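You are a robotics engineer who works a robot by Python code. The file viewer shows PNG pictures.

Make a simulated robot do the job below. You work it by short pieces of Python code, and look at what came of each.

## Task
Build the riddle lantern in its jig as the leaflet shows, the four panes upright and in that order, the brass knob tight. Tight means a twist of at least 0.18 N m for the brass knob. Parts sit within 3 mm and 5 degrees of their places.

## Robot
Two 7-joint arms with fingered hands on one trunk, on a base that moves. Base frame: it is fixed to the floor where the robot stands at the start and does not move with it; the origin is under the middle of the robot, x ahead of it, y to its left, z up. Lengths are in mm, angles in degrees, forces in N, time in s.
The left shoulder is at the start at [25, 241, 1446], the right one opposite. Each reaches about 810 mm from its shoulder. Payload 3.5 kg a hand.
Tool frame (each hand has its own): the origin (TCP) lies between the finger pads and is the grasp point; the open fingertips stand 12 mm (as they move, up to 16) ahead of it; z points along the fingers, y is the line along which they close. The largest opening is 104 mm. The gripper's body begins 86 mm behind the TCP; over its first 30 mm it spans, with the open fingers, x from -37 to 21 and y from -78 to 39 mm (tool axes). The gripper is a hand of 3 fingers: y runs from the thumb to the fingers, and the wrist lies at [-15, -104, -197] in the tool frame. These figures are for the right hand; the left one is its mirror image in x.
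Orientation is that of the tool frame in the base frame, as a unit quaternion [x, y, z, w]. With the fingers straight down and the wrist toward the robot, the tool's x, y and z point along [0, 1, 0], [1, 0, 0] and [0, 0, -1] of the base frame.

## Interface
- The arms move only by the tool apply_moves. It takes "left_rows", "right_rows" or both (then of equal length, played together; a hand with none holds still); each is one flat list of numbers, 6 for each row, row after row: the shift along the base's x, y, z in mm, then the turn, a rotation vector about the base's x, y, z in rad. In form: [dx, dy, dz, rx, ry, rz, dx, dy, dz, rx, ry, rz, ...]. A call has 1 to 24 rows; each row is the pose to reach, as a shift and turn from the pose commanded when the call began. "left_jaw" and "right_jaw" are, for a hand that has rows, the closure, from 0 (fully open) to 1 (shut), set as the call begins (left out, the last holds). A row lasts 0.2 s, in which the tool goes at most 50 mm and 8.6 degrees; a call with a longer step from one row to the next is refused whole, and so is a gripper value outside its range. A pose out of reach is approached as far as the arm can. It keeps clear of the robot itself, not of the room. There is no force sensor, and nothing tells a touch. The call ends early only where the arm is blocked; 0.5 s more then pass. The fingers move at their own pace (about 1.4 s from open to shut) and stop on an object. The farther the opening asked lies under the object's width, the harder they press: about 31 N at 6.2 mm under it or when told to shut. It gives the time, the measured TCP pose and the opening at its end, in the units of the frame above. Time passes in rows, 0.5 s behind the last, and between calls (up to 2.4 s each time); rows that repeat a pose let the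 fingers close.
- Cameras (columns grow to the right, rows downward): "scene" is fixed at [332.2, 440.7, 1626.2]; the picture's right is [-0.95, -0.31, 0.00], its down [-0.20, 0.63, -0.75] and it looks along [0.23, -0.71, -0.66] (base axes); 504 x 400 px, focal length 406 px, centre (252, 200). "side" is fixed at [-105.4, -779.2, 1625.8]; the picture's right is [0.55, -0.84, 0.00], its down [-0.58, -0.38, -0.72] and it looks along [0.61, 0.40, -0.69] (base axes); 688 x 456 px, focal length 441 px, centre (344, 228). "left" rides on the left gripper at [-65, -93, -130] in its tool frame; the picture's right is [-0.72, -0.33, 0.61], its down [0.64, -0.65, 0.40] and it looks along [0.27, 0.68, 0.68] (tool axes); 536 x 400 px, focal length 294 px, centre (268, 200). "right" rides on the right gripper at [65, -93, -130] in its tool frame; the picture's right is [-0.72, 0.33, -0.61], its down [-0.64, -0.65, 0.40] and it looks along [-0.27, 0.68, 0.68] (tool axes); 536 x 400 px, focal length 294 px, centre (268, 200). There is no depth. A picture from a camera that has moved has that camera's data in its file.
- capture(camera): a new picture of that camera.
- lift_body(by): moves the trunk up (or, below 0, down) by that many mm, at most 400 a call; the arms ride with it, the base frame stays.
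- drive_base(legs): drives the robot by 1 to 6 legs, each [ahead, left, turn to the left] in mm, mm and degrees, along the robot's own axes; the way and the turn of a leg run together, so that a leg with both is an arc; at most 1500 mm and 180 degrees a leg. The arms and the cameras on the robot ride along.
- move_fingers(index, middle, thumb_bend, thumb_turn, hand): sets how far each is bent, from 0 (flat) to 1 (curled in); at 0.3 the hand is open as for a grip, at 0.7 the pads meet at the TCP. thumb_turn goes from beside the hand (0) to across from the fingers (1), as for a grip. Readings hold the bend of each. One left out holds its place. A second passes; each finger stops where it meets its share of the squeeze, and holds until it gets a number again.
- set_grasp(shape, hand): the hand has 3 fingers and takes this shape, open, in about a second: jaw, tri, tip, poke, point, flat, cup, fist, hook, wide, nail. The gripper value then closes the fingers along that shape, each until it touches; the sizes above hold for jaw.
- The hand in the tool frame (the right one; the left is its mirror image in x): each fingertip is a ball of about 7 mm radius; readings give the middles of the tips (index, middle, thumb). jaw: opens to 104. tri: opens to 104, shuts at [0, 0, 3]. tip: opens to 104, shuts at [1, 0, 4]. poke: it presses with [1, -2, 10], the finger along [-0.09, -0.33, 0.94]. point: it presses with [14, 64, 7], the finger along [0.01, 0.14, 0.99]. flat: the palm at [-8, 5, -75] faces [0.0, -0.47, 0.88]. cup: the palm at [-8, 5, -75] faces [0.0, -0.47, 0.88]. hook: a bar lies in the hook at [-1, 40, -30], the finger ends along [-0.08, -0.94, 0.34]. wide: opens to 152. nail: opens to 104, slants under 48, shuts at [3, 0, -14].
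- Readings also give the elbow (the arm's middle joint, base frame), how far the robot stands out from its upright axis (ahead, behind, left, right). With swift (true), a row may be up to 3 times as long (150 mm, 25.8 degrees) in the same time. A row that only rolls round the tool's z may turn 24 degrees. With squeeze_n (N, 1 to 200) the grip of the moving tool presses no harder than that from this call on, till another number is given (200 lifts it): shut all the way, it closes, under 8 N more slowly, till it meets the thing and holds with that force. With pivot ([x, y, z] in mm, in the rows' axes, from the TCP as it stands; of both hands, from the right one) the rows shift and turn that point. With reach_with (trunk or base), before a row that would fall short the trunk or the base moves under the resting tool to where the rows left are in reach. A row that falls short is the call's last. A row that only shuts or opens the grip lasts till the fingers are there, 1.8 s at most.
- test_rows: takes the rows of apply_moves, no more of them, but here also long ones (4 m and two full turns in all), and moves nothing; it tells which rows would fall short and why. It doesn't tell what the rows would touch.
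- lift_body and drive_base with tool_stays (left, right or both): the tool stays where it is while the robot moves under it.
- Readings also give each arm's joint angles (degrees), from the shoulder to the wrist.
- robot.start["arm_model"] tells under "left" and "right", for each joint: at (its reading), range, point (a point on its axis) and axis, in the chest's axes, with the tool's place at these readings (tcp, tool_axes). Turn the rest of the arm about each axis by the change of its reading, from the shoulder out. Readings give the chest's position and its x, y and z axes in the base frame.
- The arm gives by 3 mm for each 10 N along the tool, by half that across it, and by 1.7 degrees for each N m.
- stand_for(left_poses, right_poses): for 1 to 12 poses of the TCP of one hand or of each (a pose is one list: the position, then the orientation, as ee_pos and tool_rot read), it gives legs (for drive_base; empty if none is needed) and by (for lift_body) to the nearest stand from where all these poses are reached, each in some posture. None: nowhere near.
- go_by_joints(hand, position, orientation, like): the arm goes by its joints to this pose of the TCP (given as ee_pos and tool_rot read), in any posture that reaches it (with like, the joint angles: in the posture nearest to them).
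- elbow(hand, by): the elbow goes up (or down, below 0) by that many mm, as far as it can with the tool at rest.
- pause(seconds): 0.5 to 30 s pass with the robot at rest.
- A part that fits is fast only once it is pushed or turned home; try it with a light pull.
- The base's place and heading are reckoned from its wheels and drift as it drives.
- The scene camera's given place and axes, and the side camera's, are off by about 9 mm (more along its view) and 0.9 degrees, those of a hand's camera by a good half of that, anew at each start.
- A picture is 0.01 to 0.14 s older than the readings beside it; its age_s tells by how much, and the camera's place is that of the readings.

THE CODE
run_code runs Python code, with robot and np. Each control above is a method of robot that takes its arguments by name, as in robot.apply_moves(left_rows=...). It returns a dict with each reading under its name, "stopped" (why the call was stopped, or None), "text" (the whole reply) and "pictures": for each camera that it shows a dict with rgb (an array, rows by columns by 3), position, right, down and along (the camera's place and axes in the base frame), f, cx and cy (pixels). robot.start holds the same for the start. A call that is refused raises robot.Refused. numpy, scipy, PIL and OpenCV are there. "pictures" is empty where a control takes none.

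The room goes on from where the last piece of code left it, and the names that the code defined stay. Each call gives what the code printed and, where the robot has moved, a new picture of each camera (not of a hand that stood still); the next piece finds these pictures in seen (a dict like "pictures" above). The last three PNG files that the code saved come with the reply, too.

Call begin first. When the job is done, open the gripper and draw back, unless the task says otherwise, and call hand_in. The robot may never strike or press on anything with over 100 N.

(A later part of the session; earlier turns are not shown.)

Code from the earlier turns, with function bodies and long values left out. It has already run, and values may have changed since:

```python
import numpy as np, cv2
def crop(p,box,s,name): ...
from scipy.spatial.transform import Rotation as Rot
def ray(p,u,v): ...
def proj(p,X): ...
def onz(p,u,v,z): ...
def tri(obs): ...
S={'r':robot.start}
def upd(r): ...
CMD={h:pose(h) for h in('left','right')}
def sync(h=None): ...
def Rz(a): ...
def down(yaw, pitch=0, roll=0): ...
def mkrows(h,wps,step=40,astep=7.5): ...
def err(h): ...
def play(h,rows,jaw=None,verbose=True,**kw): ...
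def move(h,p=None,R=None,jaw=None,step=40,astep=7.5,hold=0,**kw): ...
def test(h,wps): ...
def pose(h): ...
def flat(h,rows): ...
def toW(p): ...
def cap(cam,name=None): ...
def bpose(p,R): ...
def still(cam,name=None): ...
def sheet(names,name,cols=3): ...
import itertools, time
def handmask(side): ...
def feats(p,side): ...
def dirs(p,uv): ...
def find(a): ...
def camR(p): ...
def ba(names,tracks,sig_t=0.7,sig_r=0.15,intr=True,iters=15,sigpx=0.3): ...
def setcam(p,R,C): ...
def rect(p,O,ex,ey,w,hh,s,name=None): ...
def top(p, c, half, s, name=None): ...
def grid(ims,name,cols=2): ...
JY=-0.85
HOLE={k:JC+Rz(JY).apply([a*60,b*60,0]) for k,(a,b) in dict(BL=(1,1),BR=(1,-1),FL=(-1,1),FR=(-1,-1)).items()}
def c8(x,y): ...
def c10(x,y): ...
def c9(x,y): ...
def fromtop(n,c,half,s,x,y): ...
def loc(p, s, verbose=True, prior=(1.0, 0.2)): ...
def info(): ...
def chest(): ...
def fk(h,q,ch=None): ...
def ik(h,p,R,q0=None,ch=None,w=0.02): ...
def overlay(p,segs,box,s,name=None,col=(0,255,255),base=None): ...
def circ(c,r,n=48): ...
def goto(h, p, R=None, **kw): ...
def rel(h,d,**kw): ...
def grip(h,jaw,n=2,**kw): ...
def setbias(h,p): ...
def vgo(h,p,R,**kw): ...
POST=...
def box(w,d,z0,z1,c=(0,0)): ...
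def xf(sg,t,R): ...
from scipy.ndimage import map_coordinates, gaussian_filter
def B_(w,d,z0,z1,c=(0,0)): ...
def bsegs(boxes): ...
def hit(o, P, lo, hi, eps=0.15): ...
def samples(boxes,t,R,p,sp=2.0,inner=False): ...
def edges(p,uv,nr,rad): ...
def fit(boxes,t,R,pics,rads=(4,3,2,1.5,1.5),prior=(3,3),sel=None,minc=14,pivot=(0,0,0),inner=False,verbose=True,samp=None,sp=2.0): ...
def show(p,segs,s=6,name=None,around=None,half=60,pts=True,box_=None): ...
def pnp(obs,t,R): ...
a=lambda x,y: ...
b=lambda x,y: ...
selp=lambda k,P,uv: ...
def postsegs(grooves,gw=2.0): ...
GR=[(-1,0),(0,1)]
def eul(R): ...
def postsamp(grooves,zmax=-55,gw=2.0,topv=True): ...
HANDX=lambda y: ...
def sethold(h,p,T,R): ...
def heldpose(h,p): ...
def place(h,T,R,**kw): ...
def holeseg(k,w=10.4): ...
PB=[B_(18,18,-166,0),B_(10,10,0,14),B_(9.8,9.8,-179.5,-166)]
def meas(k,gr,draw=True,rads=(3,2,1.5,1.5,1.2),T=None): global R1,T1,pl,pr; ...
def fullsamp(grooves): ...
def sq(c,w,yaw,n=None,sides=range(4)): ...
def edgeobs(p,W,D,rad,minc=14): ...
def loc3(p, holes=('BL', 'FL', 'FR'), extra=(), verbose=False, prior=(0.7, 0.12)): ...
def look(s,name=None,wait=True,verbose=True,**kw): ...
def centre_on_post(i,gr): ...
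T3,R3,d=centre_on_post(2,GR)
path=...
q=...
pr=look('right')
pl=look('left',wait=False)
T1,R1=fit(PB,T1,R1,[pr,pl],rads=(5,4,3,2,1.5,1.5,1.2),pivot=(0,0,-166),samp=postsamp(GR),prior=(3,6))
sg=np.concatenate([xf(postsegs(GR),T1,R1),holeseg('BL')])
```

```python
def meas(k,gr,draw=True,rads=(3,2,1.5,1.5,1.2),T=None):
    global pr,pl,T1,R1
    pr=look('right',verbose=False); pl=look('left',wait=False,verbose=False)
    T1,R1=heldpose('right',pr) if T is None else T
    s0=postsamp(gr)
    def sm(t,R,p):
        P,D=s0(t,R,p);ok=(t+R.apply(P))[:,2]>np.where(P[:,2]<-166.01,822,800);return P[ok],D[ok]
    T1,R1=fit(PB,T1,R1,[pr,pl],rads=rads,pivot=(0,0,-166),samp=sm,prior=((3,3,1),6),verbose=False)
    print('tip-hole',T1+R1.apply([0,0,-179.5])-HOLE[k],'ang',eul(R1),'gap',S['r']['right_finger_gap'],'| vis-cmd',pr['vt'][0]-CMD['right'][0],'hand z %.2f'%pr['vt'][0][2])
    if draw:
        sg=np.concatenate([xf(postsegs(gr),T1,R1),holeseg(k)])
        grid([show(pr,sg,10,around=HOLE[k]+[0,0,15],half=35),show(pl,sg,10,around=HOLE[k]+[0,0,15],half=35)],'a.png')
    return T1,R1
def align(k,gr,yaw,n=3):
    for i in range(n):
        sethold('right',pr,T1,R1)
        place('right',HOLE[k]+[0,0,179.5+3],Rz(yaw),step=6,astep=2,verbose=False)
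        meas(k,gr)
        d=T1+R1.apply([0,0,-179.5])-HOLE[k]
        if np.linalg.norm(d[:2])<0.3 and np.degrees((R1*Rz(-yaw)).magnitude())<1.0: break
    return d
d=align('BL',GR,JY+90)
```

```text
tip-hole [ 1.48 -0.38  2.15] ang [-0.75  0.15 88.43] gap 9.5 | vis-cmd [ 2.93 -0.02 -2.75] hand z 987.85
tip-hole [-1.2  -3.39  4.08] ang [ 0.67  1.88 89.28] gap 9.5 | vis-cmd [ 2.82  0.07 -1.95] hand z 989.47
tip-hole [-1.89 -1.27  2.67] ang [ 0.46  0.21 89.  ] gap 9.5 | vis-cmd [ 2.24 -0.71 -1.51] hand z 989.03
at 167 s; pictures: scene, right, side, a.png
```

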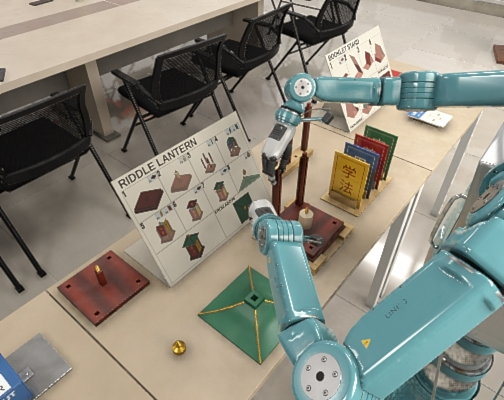

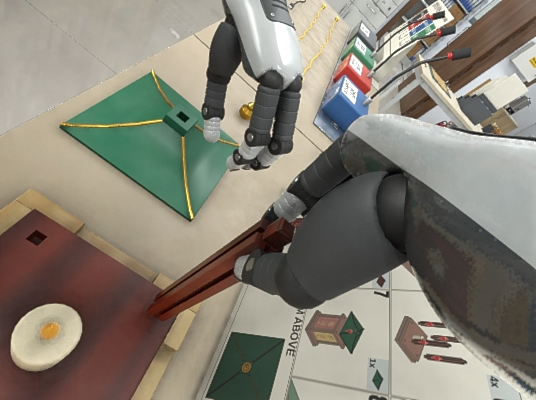

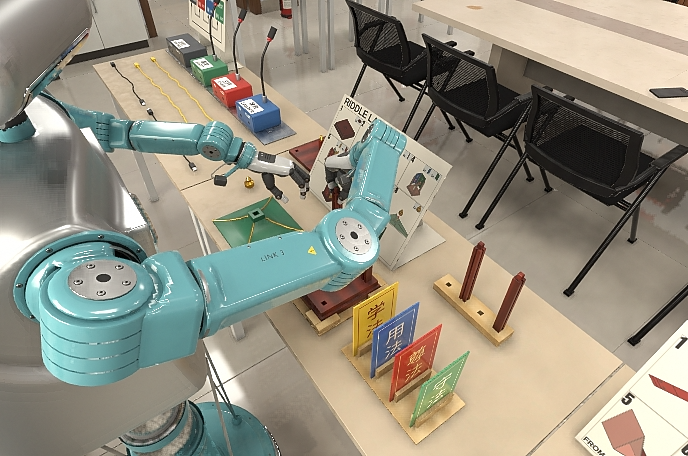

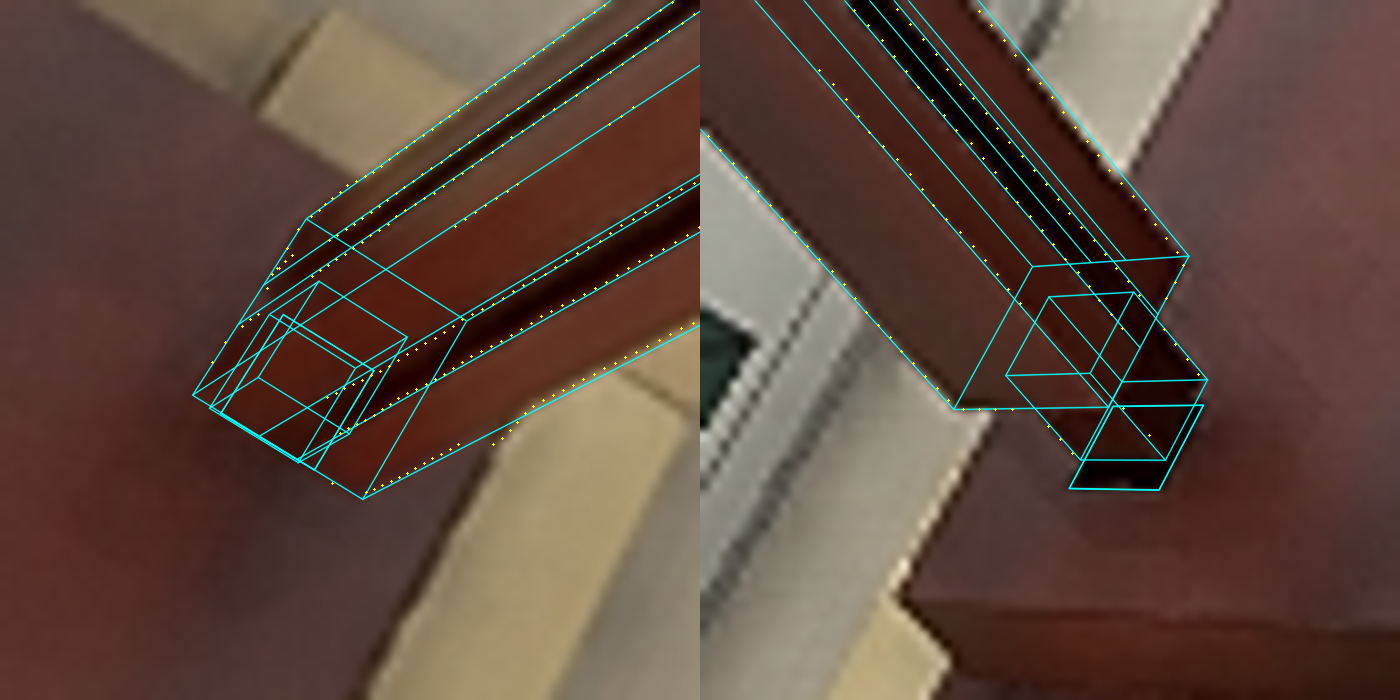

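```python
for i in range(3):
    meas('BL',GR,T=(T1,R1)); t,Q=pr['vt']; print('   in hand',Q.inv().apply(T1+R1.apply([0,0,-179.5])-t),eul(Q.inv()*R1),'tool',np.degrees((Q*CMD['right'][1].inv()).as_rotvec()),S['r']['right_fingertips'])
sg=np.concatenate([xf(postsegs(GR),T1,R1),holeseg('BL')])
show(pr,sg,6,'b.png',box_=(120,170,340,340));
```

```text
tip-hole [-1.77 -1.44  2.52] ang [ 0.45  0.24 89.01] gap 9.5 | vis-cmd [ 2.28 -0.9  -1.55] hand z 989.00
   in hand [ -2.71  -8.74 167.31] [177.94  -2.4   90.17] tool [-0.31  0.05  0.03] [[1.1, 10.7, 3.2], [-9.0, -1.3, -59.1], [0.6, -12.2, 1.6]]
tip-hole [-1.76 -1.32  2.55] ang [ 0.45  0.23 88.98] gap 9.5 | vis-cmd [ 2.28 -0.87 -1.49] hand z 989.05
   in hand [ -2.72  -8.67 167.33] [177.94  -2.38  90.2 ] tool [-0.31  0.05  0.04] [[1.1, 10.7, 3.2], [-9.0, -1.3, -59.1], [0.6, -12.2, 1.6]]
tip-hole [-1.76 -1.33  2.55] ang [ 0.43  0.23 88.91] gap 9.5 | vis-cmd [ 2.26 -0.75 -1.56] hand z 988.98
   in hand [ -2.7   -8.7  167.26] [177.93  -2.35  90.25] tool [-0.35  0.04  0.02] [[1.1, 10.7, 3.2], [-9.0, -1.3, -59.1], [0.6, -12.2, 1.6]]
at 169 s; pictures: scene, side, a.png, b.png
```

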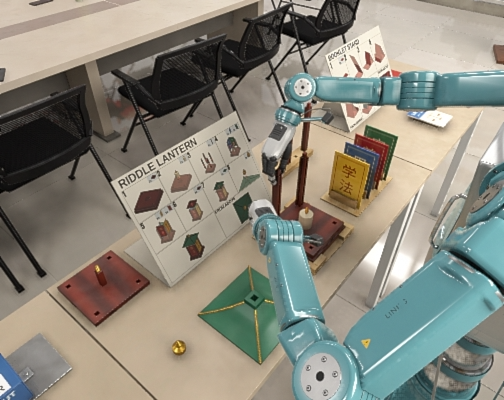

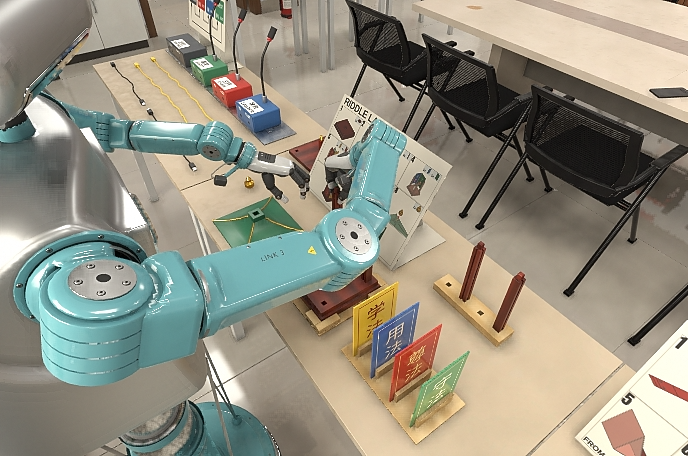

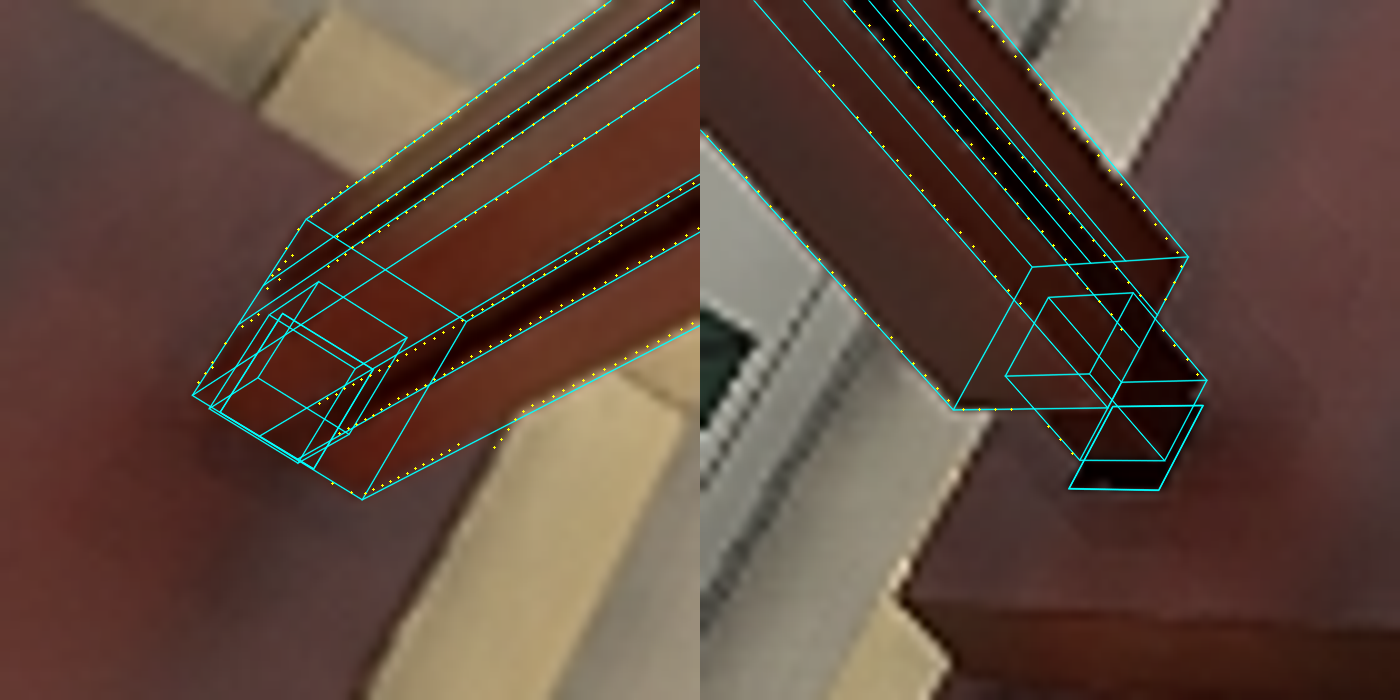

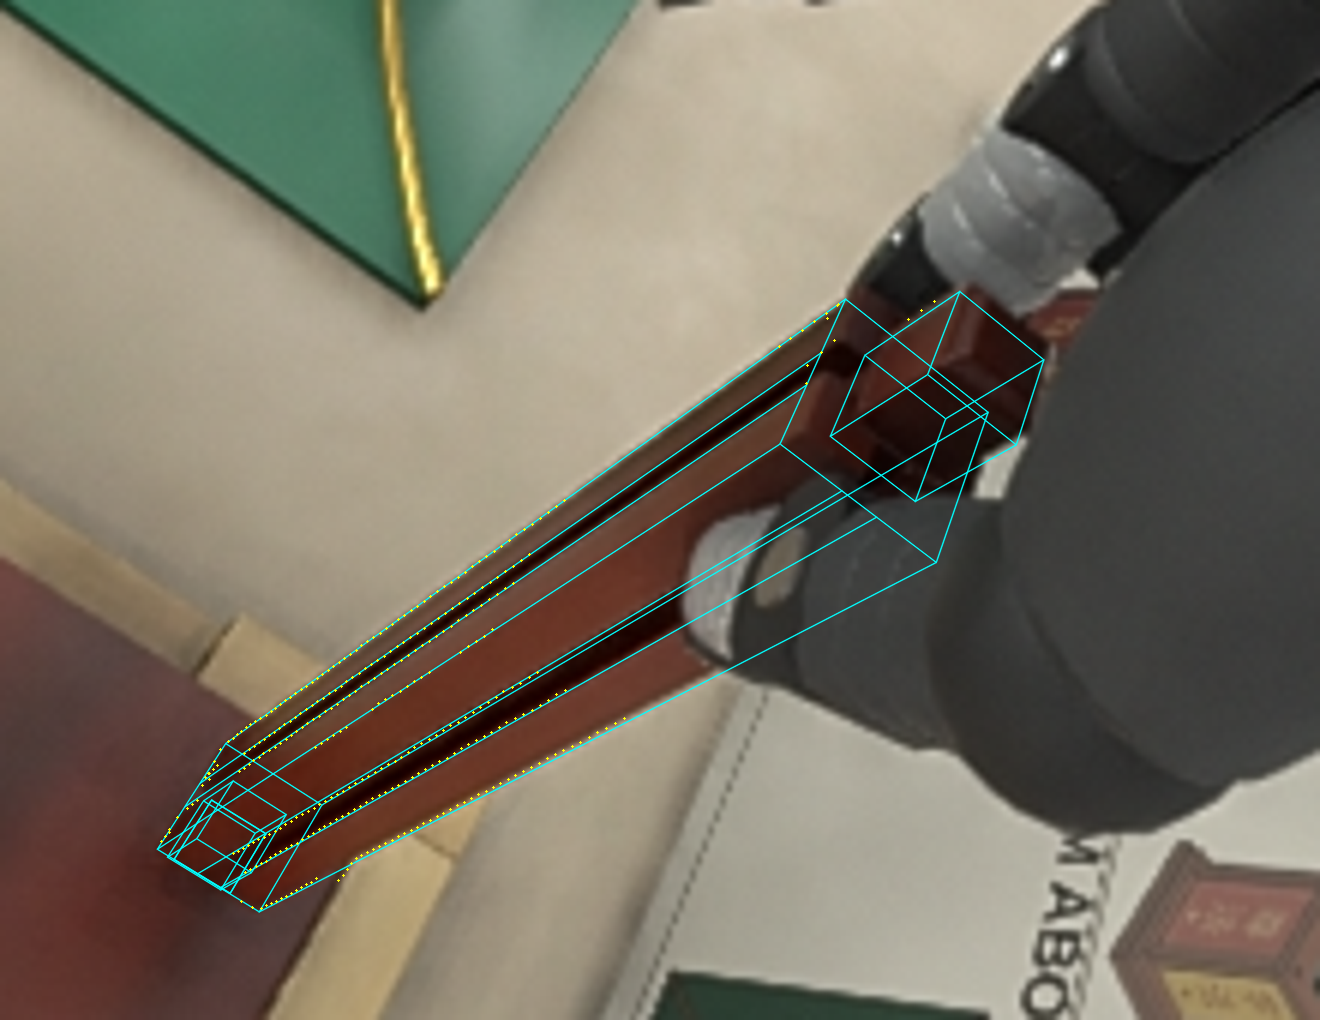

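```python
def shift_align(k,gr,n=4,zt=2.5,tol=0.25):
    for i in range(n):
        d=T1+R1.apply([0,0,-179.5])-HOLE[k]
        if np.linalg.norm(d[:2])<tol: break
        sethold('right',pr,T1,R1)
        rel('right',[-d[0],-d[1],zt-d[2] if abs(zt-d[2])>1 else 0],step=2,verbose=False)
        meas(k,gr)
    return T1+R1.apply([0,0,-179.5])-HOLE[k]
d=shift_align('BL',GR)
```

```text
tip-hole [ 0.21 -0.34  1.79] ang [ 0.34  0.27 89.02] gap 9.5 | vis-cmd [ 2.4  -0.61 -2.88] hand z 987.66
tip-hole [-1.3  -0.98  1.2 ] ang [ 0.28  0.69 82.57] gap 9.4 | vis-cmd [ 2.58 -1.01 -2.82] hand z 987.72
tip-hole [-0.35  1.73  3.11] ang [ 0.45  0.26 83.21] gap 9.5 | vis-cmd [ 1.58 -0.29 -2.98] hand z 988.86
tip-hole [2.64 0.64 5.06] ang [-0.3   0.37 89.69] gap 9.4 | vis-cmd [ 3.3  -0.03 -1.9 ] hand z 989.95
at 173 s; pictures: scene, right, side, a.png
```

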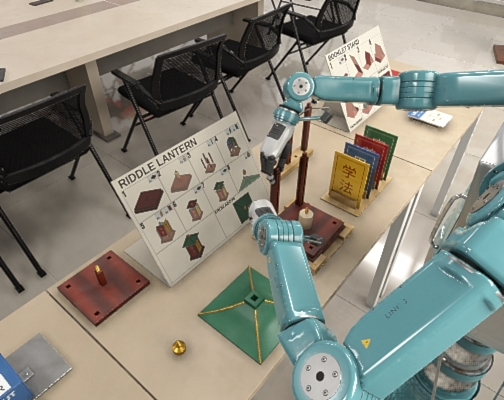

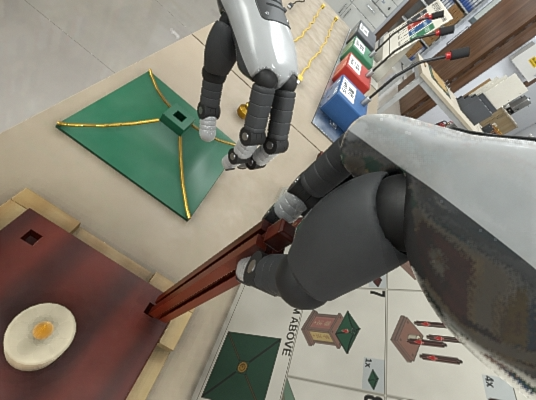

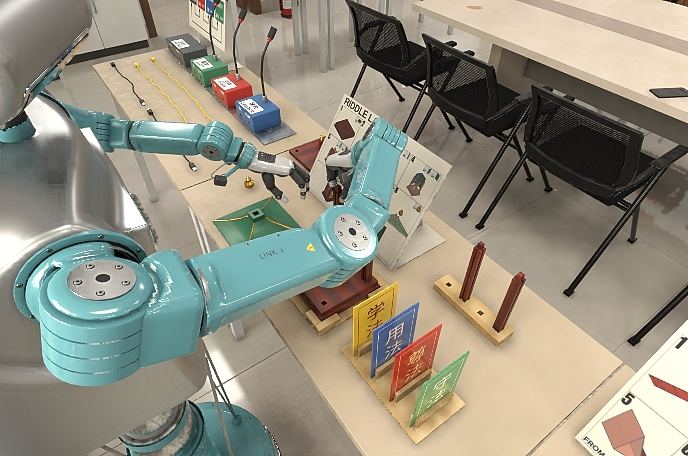

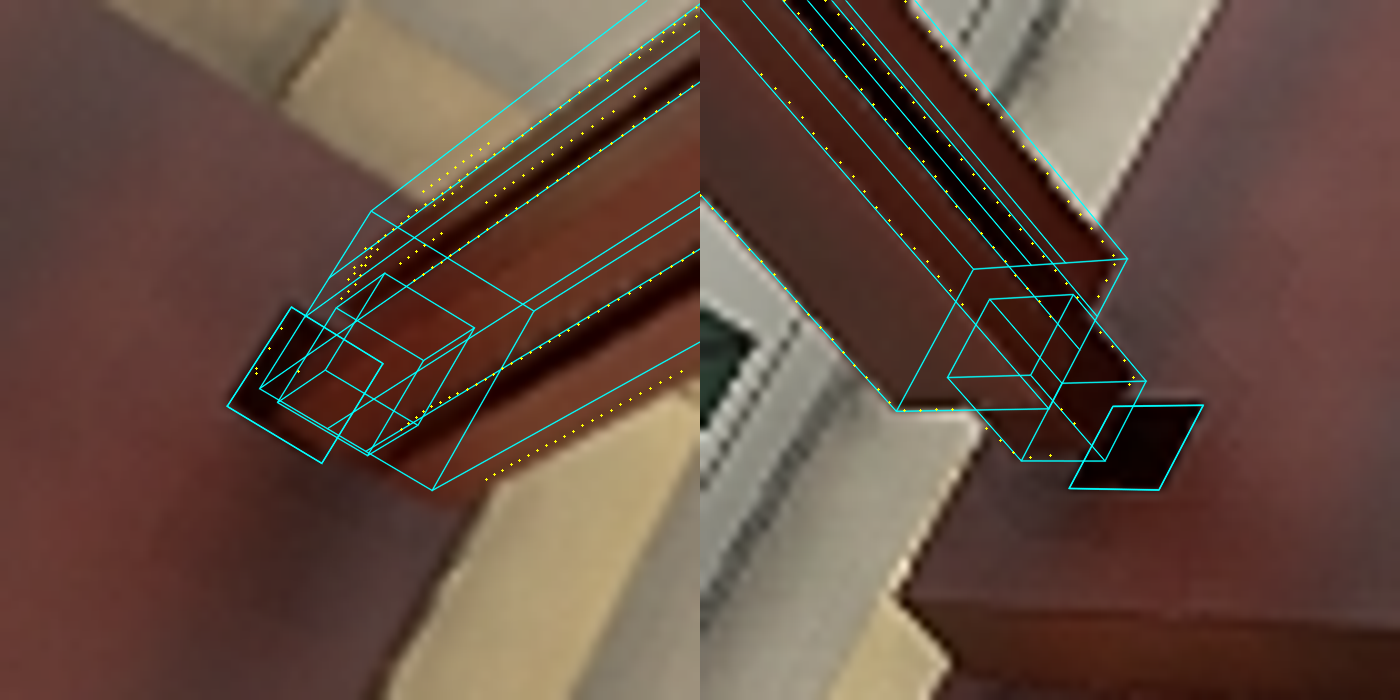

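```python
def chans(p):
    if 'ch' not in p:
        f=gaussian_filter(p['rgb'].astype(np.float32),(0.6,0.6,0))
        p['ch']=(np.log(f[...,1]+12),np.log(f[...,0]+12))
    return p['ch']
def postpol(gr,t,R,p,zmax=-50,zfloor=822):
    # samples with the inward direction; kind 0 silhouette, 1 groove
    P,D=samples(PB,t,R,p,inner=False); I=np.zeros_like(P)
    lat=D[:,2]>0.5; I[lat,:2]=-P[lat,:2]; I[~lat]=np.c_[-P[~lat,:2],np.where(P[~lat,2]<-80,12,-12)]
    k=(P[:,2]<zmax)&((t+R.apply(P))[:,2]>np.where(P[:,2]<-166.01,zfloor,0))
    out=[(P[k],D[k],I[k],np.zeros(k.sum(),int))]
    o=R.inv().apply(p['position']-t)
    for g_ in gr:
        n=np.array([*g_,0.]);w=np.array([-g_[1],g_[0],0.])
        if o@n<9+15: continue
        for sg in(-1,1):
            z=np.arange(-163,zmax,3.);Q=n*9+w*1.8*sg+z[:,None]*[0,0,1]
            out.append((Q,np.tile([0,0,1.],(len(z),1)),np.tile(-w*sg,(len(z),1)),np.ones(len(z),int)))
    return [np.concatenate(x) for x in zip(*out)]
def pscore(p,W,nr,kind):
    uv=proj(p,W)-0.5; sc=0
    for kk in(0,1):
        m=kind==kk
        if not m.any(): continue
        a_=uv[...,m,:]+0.7*nr[m];b_=uv[...,m,:]-0.7*nr[m];c=chans(p)[kk]
        d=map_coordinates(c,[b_[...,1],b_[...,0]],order=1,mode='nearest')-map_coordinates(c,[a_[...,1],a_[...,0]],order=1,mode='nearest')
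        sc=sc+np.clip(d,-0.5,0.7).sum(-1)
    return sc
def coarse(gr,t,R,pics,rng=7):
    data=[]
    for p in pics:
        P,D,I,kind=postpol(gr,t,R,p);W=t+R.apply(P);uv=proj(p,W);tg=proj(p,W+R.apply(D)*0.5)-uv;tg/=np.linalg.norm(tg,axis=1,keepdims=True);nr=np.stack([tg[:,1],-tg[:,0]],1)
        iv=proj(p,W+R.apply(I)*0.05)-uv;nr*=np.sign((nr*iv).sum(1))[:,None]
        ok=(uv[:,0]>8)&(uv[:,0]<528)&(uv[:,1]>8)&(uv[:,1]<392);data.append((p,P[ok],nr[ok],kind[ok]))
    def ev(X):
        # X: n x 5 = tip du,dv, top du,dv, yaw
        s=0
        for p,P,nr,kind in data:
            a_=np.radians(X[:,4])[:,None];Pr=np.stack([P[:,0]*np.cos(a_)-P[:,1]*np.sin(a_),P[:,0]*np.sin(a_)+P[:,1]*np.cos(a_),P[:,2]+0*a_],-1)
            W=t+Pr@R.as_matrix().T;f=(-P[:,2]/166)[None,:,None]
            W[...,:2]+=X[:,None,:2]*f+X[:,None,2:4]*(1-f);s=s+pscore(p,W,nr,kind)
        return s
    x=np.zeros(5)
    for dims,r_,st in(((0,1),rng,0.5),((2,3),3,0.5),((4,),9,1.5),((0,1),2,0.33),((2,3),2,0.33),((4,),4,1),((0,1),1,0.2),((2,3),1,0.25)):
        gr_=np.array(list(itertools.product(*[np.arange(-r_,r_+1e-6,st)]*len(dims))));X=np.tile(x,(len(gr_),1));X[:,dims]+=gr_
        x=X[ev(X).argmax()]
    tl=(x[2:4]-x[:2])/166
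    return t+np.r_[x[2:4],0],Rot.from_rotvec([-tl[1],tl[0],0])*R*Rz(x[4]),x
def postfit(gr,t,R,pics,rng=7):
    t,R,x=coarse(gr,t,R,pics,rng)
    s0=postsamp(gr,gw=1.85)
    def sm(t,R,p):
        P,D=s0(t,R,p);ok=(t+R.apply(P))[:,2]>np.where(P[:,2]<-166.01,822,800);return P[ok],D[ok]
    return fit(PB,t,R,pics,rads=(1.3,1.3,1.2),pivot=(0,0,-166),samp=sm,prior=((2,2,1),3),verbose=False)
def meas(k,gr,draw=True,T=None,new=True):
    global pr,pl,T1,R1
    if new: pr=look('right',verbose=False); pl=look('left',wait=False,verbose=False)
    T1,R1=heldpose('right',pr) if T is None else T
    T1,R1=postfit(gr,T1,R1,[pr,pl]); t,Q=pr['vt']
    print('tip-hole',T1+R1.apply([0,0,-179.5])-HOLE[k],'ang',eul(R1),'inhand',Q.inv().apply(T1+R1.apply([0,0,-179.5])-t),'gap',S['r']['right_finger_gap'],'| vis-cmd',pr['vt'][0]-CMD['right'][0],'hand z %.2f'%pr['vt'][0][2])
    if draw:
        sg=np.concatenate([xf(postsegs(gr),T1,R1),holeseg(k)])
        grid([show(pr,sg,10,around=HOLE[k]+[0,0,15],half=35),show(pl,sg,10,around=HOLE[k]+[0,0,15],half=35)],'a.png')
    return T1,R1
meas('BL',GR,new=False,T=(T1,R1));
```

```text
tip-hole [ 4.82 -0.84  4.16] ang [-0.17  0.27 90.88] inhand [ -4.91  -9.7  166.48] gap 9.4 | vis-cmd [ 3.3  -0.03 -1.9 ] hand z 989.95
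at 173 s; pictures: a.png
```

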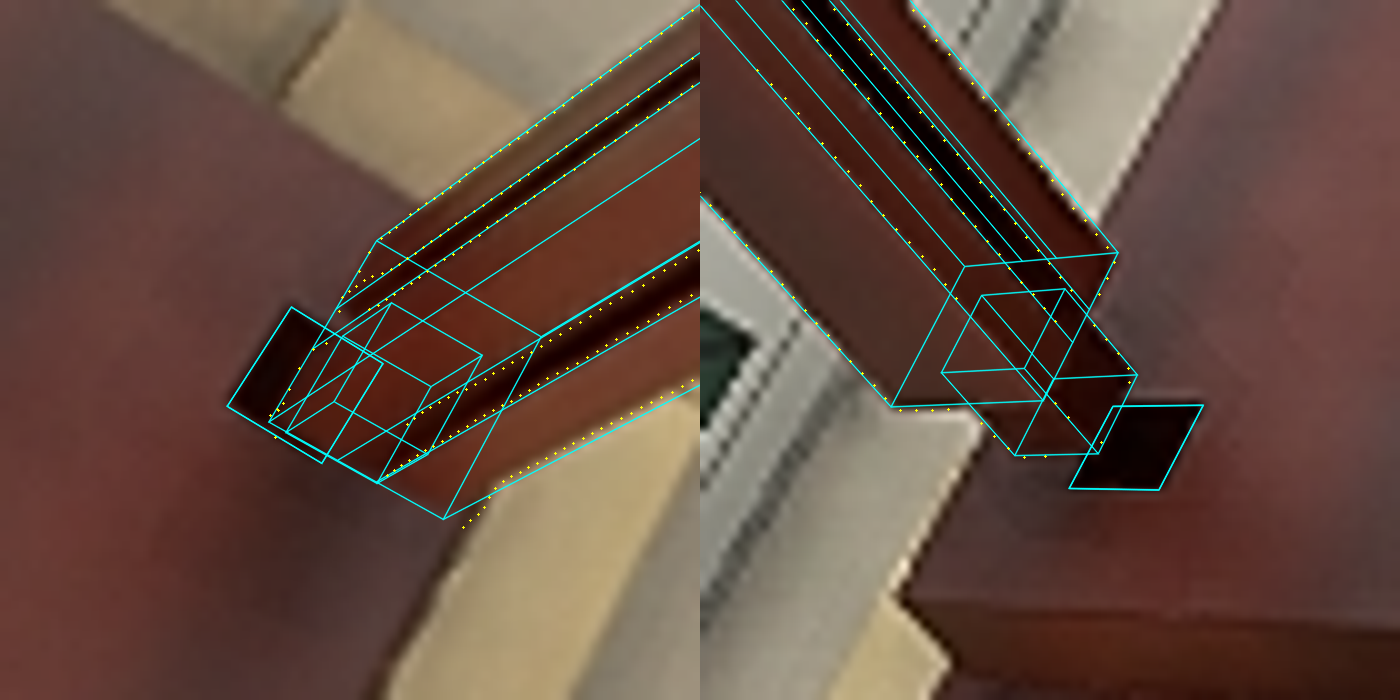

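```python
d=shift_align('BL',GR,n=3,zt=4)
```

```text
tip-hole [-0.33 -0.07  4.23] ang [-0.45  0.42 91.97] inhand [ -5.61  -9.96 166.19] gap 9.5 | vis-cmd [ 1.82 -0.03 -2.07] hand z 989.77
tip-hole [-1.01  1.24  4.18] ang [-0.21  0.2  89.31] inhand [ -4.22  -9.43 166.12] gap 9.8 | vis-cmd [ 2.12  0.49 -2.27] hand z 989.58
tip-hole [-1.53  0.72  3.68] ang [ 0.09 -0.01 86.13] inhand [ -2.73  -8.72 166.54] gap 9.8 | vis-cmd [ 2.14  0.65 -2.44] hand z 989.41
at 177 s; pictures: scene, right, side, a.png
```

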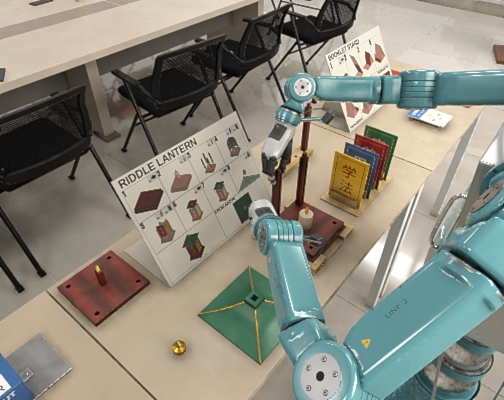

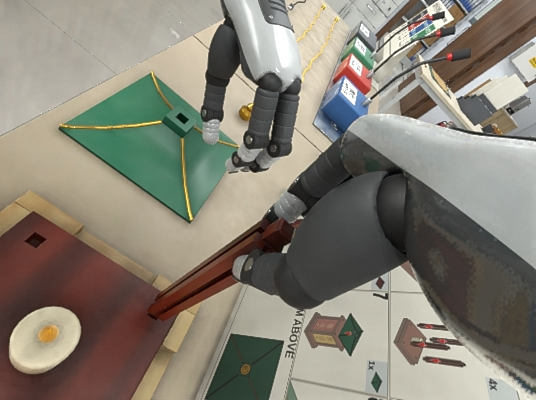

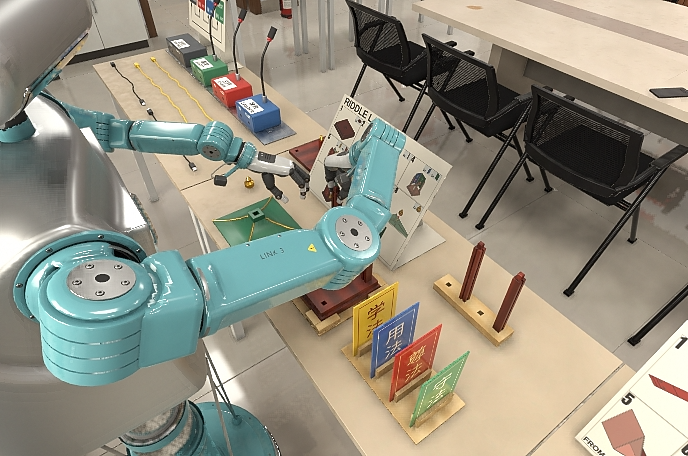

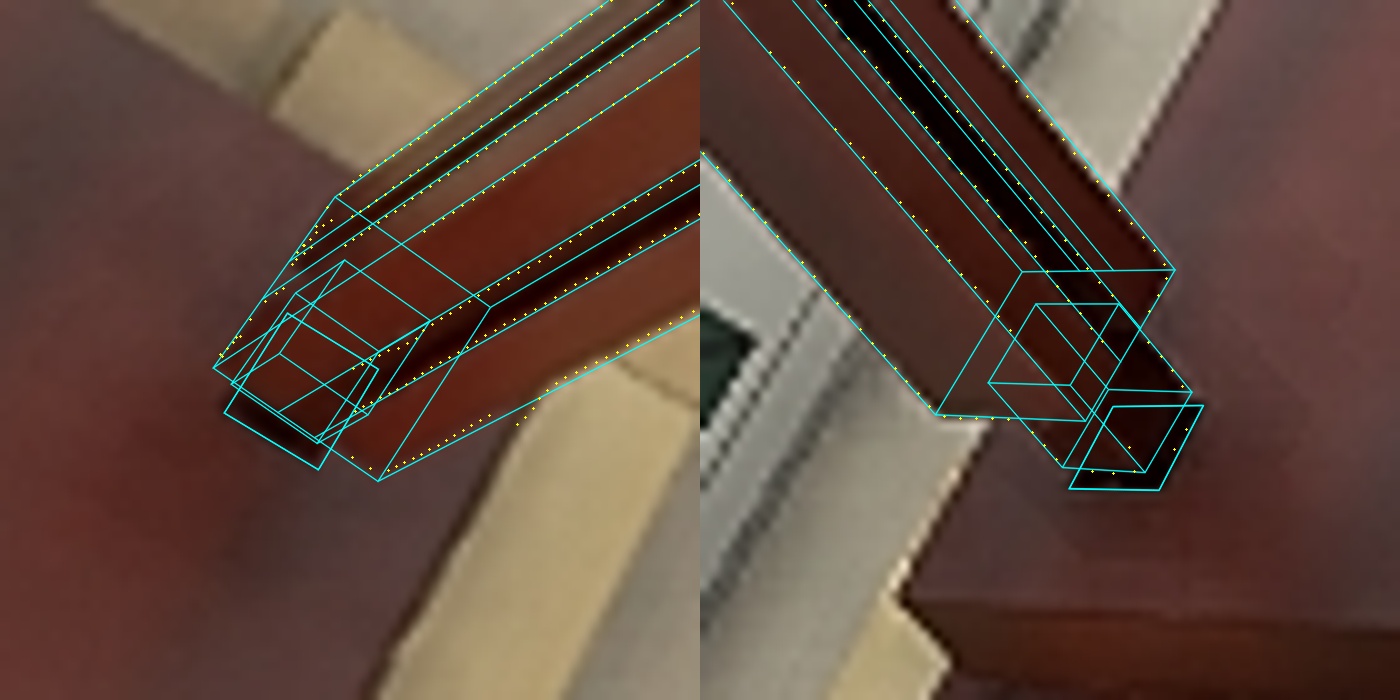

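```python
def dip(k,gr,depth=2.5):
    d=T1+R1.apply([0,0,-179.5])-HOLE[k]; sethold('right',pr,T1,R1)
    p0,Q=CMD['right']; a_=p0+[-d[0],-d[1],1.5-d[2]]
    play('right',[(a_,Q),(a_-[0,0,2],Q),(a_-[0,0,1.5+depth],Q)],verbose=False)
    meas(k,gr)
    return T1+R1.apply([0,0,-179.5])-HOLE[k]
d=dip('BL',GR)
```

```text
tip-hole [-0.36  0.12 -1.64] ang [ 0.52  0.02 87.48] inhand [ -1.91  -8.69 166.49] gap 9.8 | vis-cmd [ 2.54  0.71 -1.66] hand z 984.01
at 178 s; pictures: scene, right, side, a.png
```

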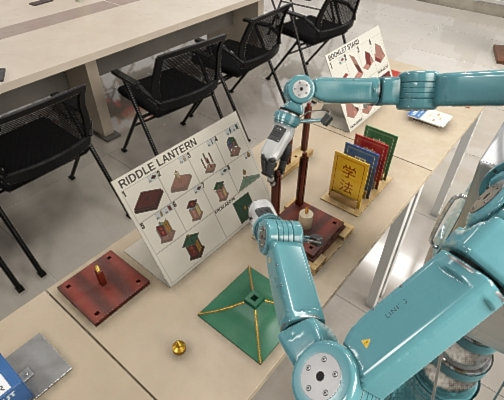

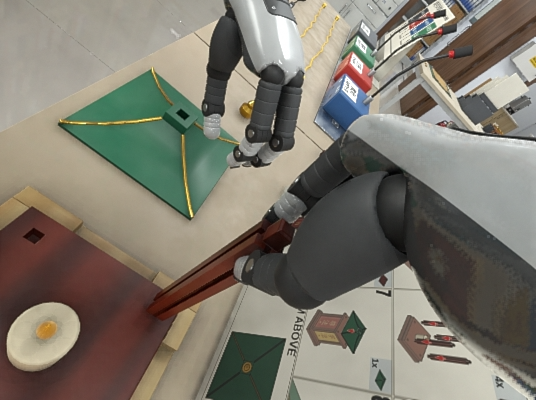

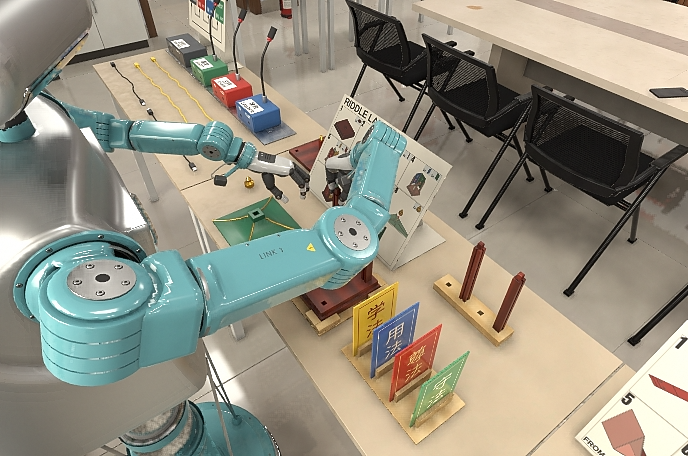

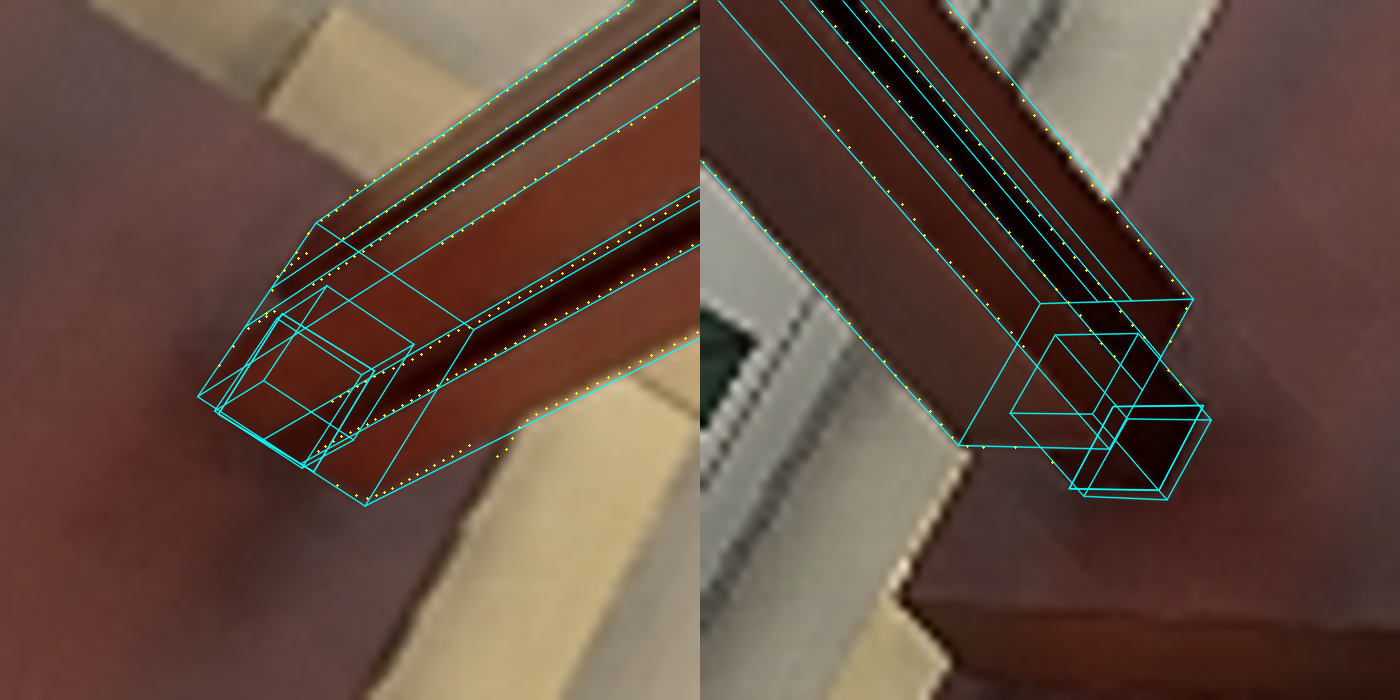

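```python
def push(k,gr,dz,gain=0.6):
    sethold('right',pr,T1,R1)
    d=T1-HOLE[k]
    rel('right',[-d[0]*gain,-d[1]*gain,-dz],step=1.5,verbose=False); meas(k,gr)
for dz in(3,4,3): push('BL',GR,dz)
```

```text
tip-hole [-0.3  -0.02 -4.86] ang [ 0.23 -0.03 87.5 ] inhand [ -2.9   -8.79 166.62] gap 9.8 | vis-cmd [ 2.68  0.82 -1.71] hand z 980.95
tip-hole [-0.41  0.18 -8.89] ang [ 0.2   0.02 87.57] inhand [ -2.95  -8.91 166.5 ] gap 9.8 | vis-cmd [ 2.6   0.84 -1.86] hand z 976.81
tip-hole [ -0.46  -0.01 -11.7 ] ang [ 0.08 -0.04 87.5 ] inhand [ -3.25  -8.84 166.5 ] gap 9.8 | vis-cmd [ 2.53  0.98 -1.66] hand z 974.01
at 182 s; pictures: scene, right, side, a.png
```

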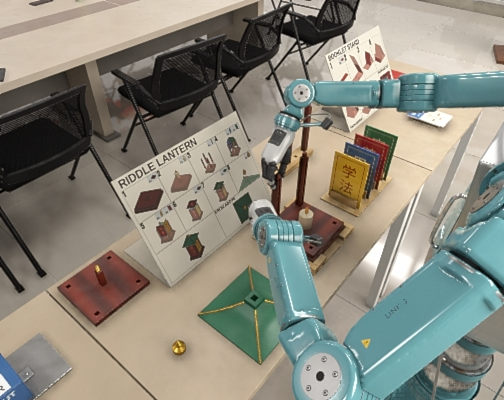

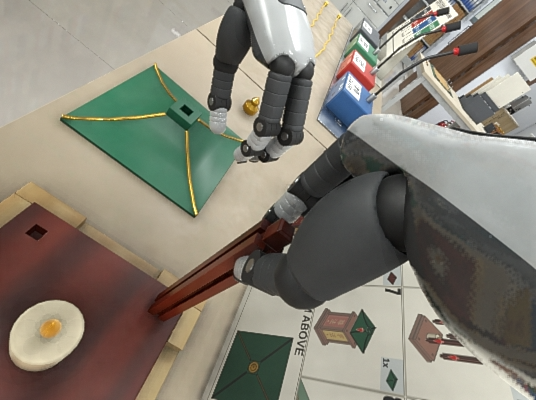

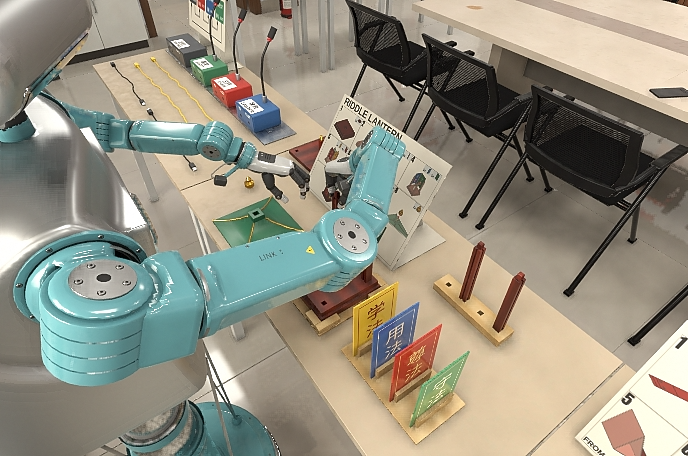

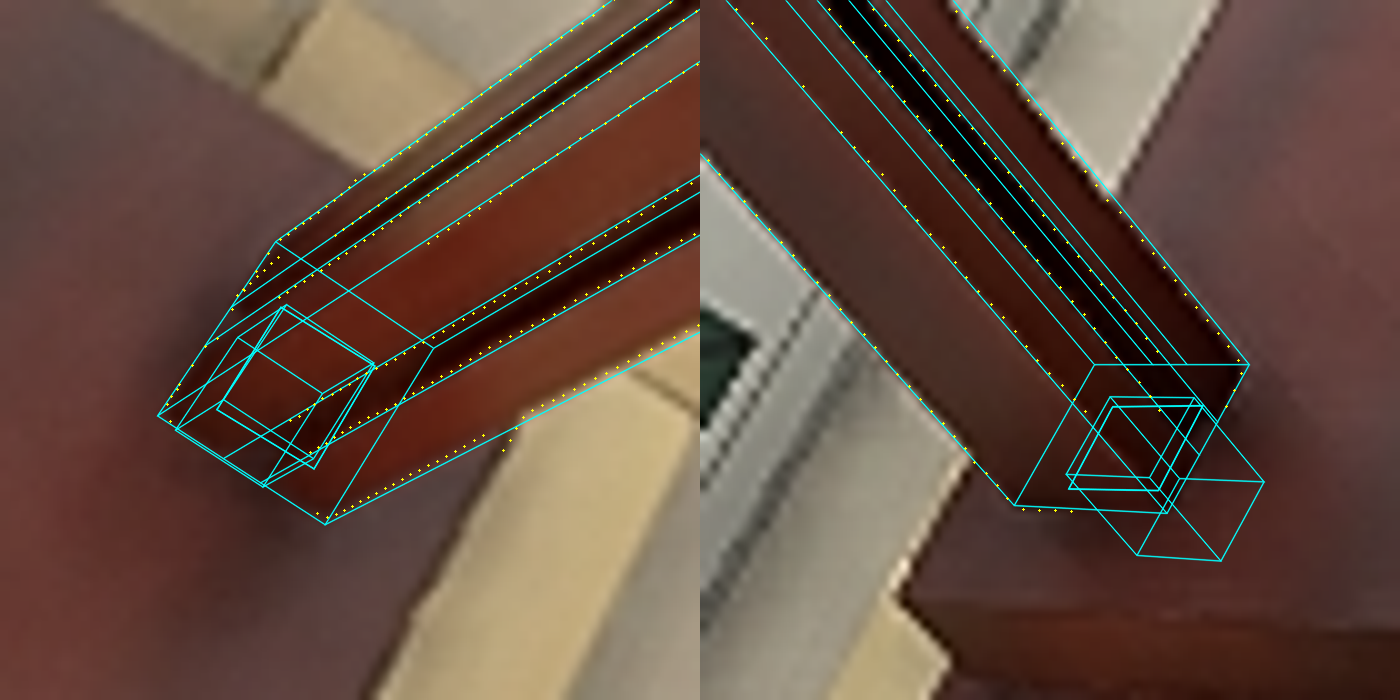

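```python
for dz in(2,2,2): push('BL',GR,dz)
```

```text
tip-hole [ -0.58  -0.16 -12.78] ang [ 0.37 -0.17 91.03] inhand [ -3.23  -9.12 166.75] gap 9.4 | vis-cmd [ 2.25  0.9  -0.47] hand z 973.19
tip-hole [ -0.53  -0.16 -12.93] ang [ 0.1  -0.2  91.24] inhand [ -3.77  -9.15 166.46] gap 9.4 | vis-cmd [1.83 0.36 1.11] hand z 972.78
tip-hole [ -0.49  -0.14 -12.97] ang [-0.02  0.12 90.73] inhand [ -3.61 -10.23 165.96] gap 9.5 | vis-cmd [1.71 0.9  2.62] hand z 972.29
at 186 s; pictures: scene, side, a.png
```

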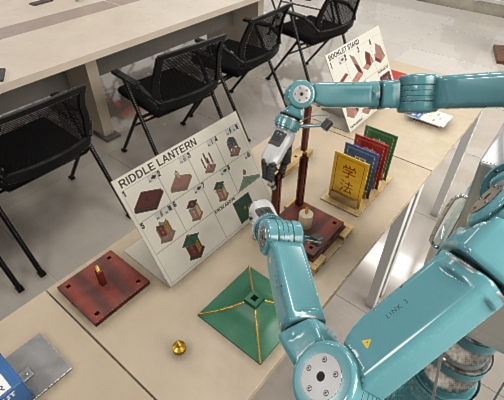

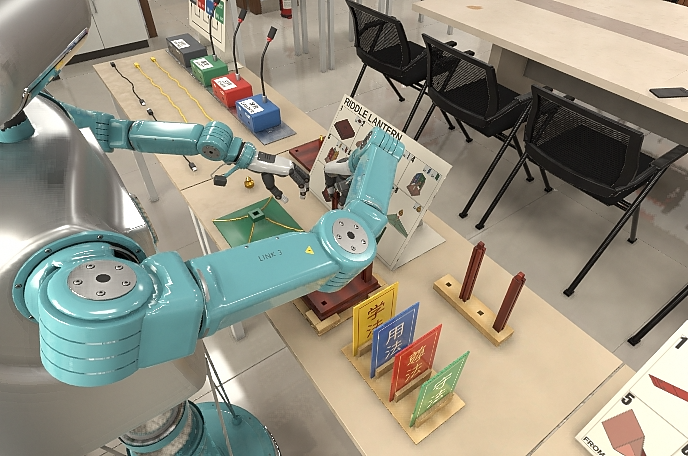

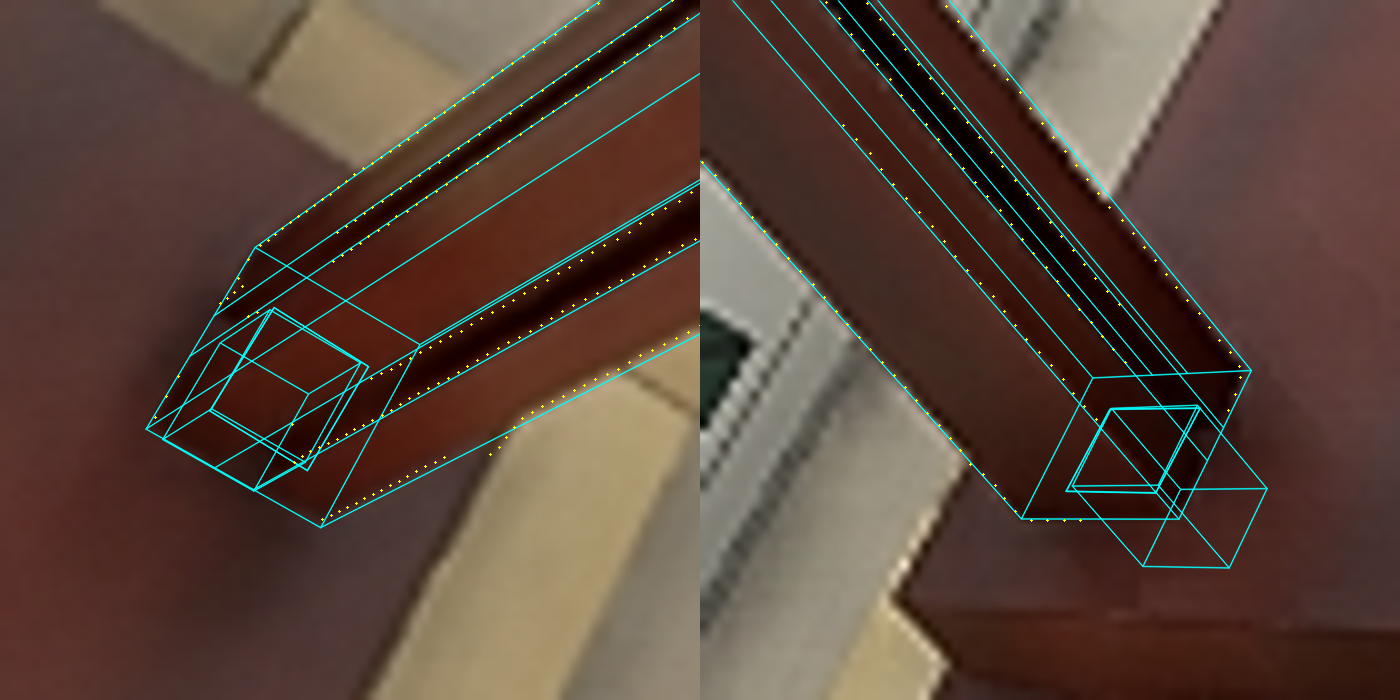

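```python
push('BL',GR,1.5)
rel('right',[0,0,6.5],step=2,verbose=False); meas('BL',GR,draw=False)
rel('right',[0,0,1.5],step=2,verbose=False); meas('BL',GR,draw=False)
rel('right',[0,0,-1.5],verbose=False)
grip('right',0.55,n=3)
rel('right',[0,0,70],step=15)
pr=look('right');pl=look('left',wait=False);pr['mask']=handmask('right');pl['mask']=handmask('left')
T1,R1=fit(PB,HOLE['BL']+[0,0,166.5],Rz(JY+90),[pr,pl],rads=(1.5,1.5,1.2,1.2),pivot=(0,0,-166),samp=fullsamp(GR));print(T1-HOLE['BL'],eul(R1))
sg=xf(postsegs(GR),T1,R1)
grid([show(pr,sg,10,around=T1,half=35),show(pl,sg,10,around=T1,half=35)],'a.png')
```

```text
tip-hole [ -0.57  -0.1  -12.98] ang [ 0.31  0.09 90.7 ] inhand [ -2.68 -10.3  165.76] gap 10.1 | vis-cmd [2.26 1.05 3.88] hand z 972.04
tip-hole [ -0.37   0.21 -12.6 ] ang [-0.11 -0.2  86.41] inhand [ -2.95  -9.19 166.32] gap 10.1 | vis-cmd [ 2.17  0.4  -1.71] hand z 972.95
tip-hole [ -0.63   0.17 -11.64] ang [ 0.09 -0.24 86.57] inhand [ -2.61  -9.26 166.24] gap 10.1 | vis-cmd [ 2.39  0.21 -2.35] hand z 973.82
right at [ 616.17 -140.64  972.6 ] err [ 2.05  0.27 -2.06] [-0.04  0.11  0.09] gap 47.3 t 191.7
tips [[0.2, 29.9, 3.9], [-9.2, -3.4, -46.3], [-0.1, -31.6, 3.3]] [0.52, 0.93, 0.52, 1.0]
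right at [ 617.05 -144.16 1041.9 ] err [ 2.93 -3.24 -2.76] [-0.04  0.11  0.09] gap 47.3 t 193.1
loc3 right pts 43 edge 75 / 94 dx [-0.15 -1.08  1.2   0.   -0.07 -0.03] sd [0.44 0.34 0.29] | vis-cmd [ 1.71 -2.59 -1.46] [-0.29 -0.1   0.01]
loc3 left pts 101 edge 53 / 58 dx [-0.55 -0.17 -0.25 -0.07 -0.07  0.06] sd [0.16 0.3  0.22] | vis-cmd [-1.19  0.6  -0.03] [ 0.01  0.07 -0.39]
fit n [480, 391] inl 0.59 med 0.41 dx [ 0.13 -0.66 -0.56 -0.11 -0.2  -2.89] sd [0.08 0.08 0.2  0.04 0.04 0.28]
[ -0.45  -0.32 165.94] [-0.21  0.1  86.26]
at 194 s; pictures: scene, right, side, a.png
```

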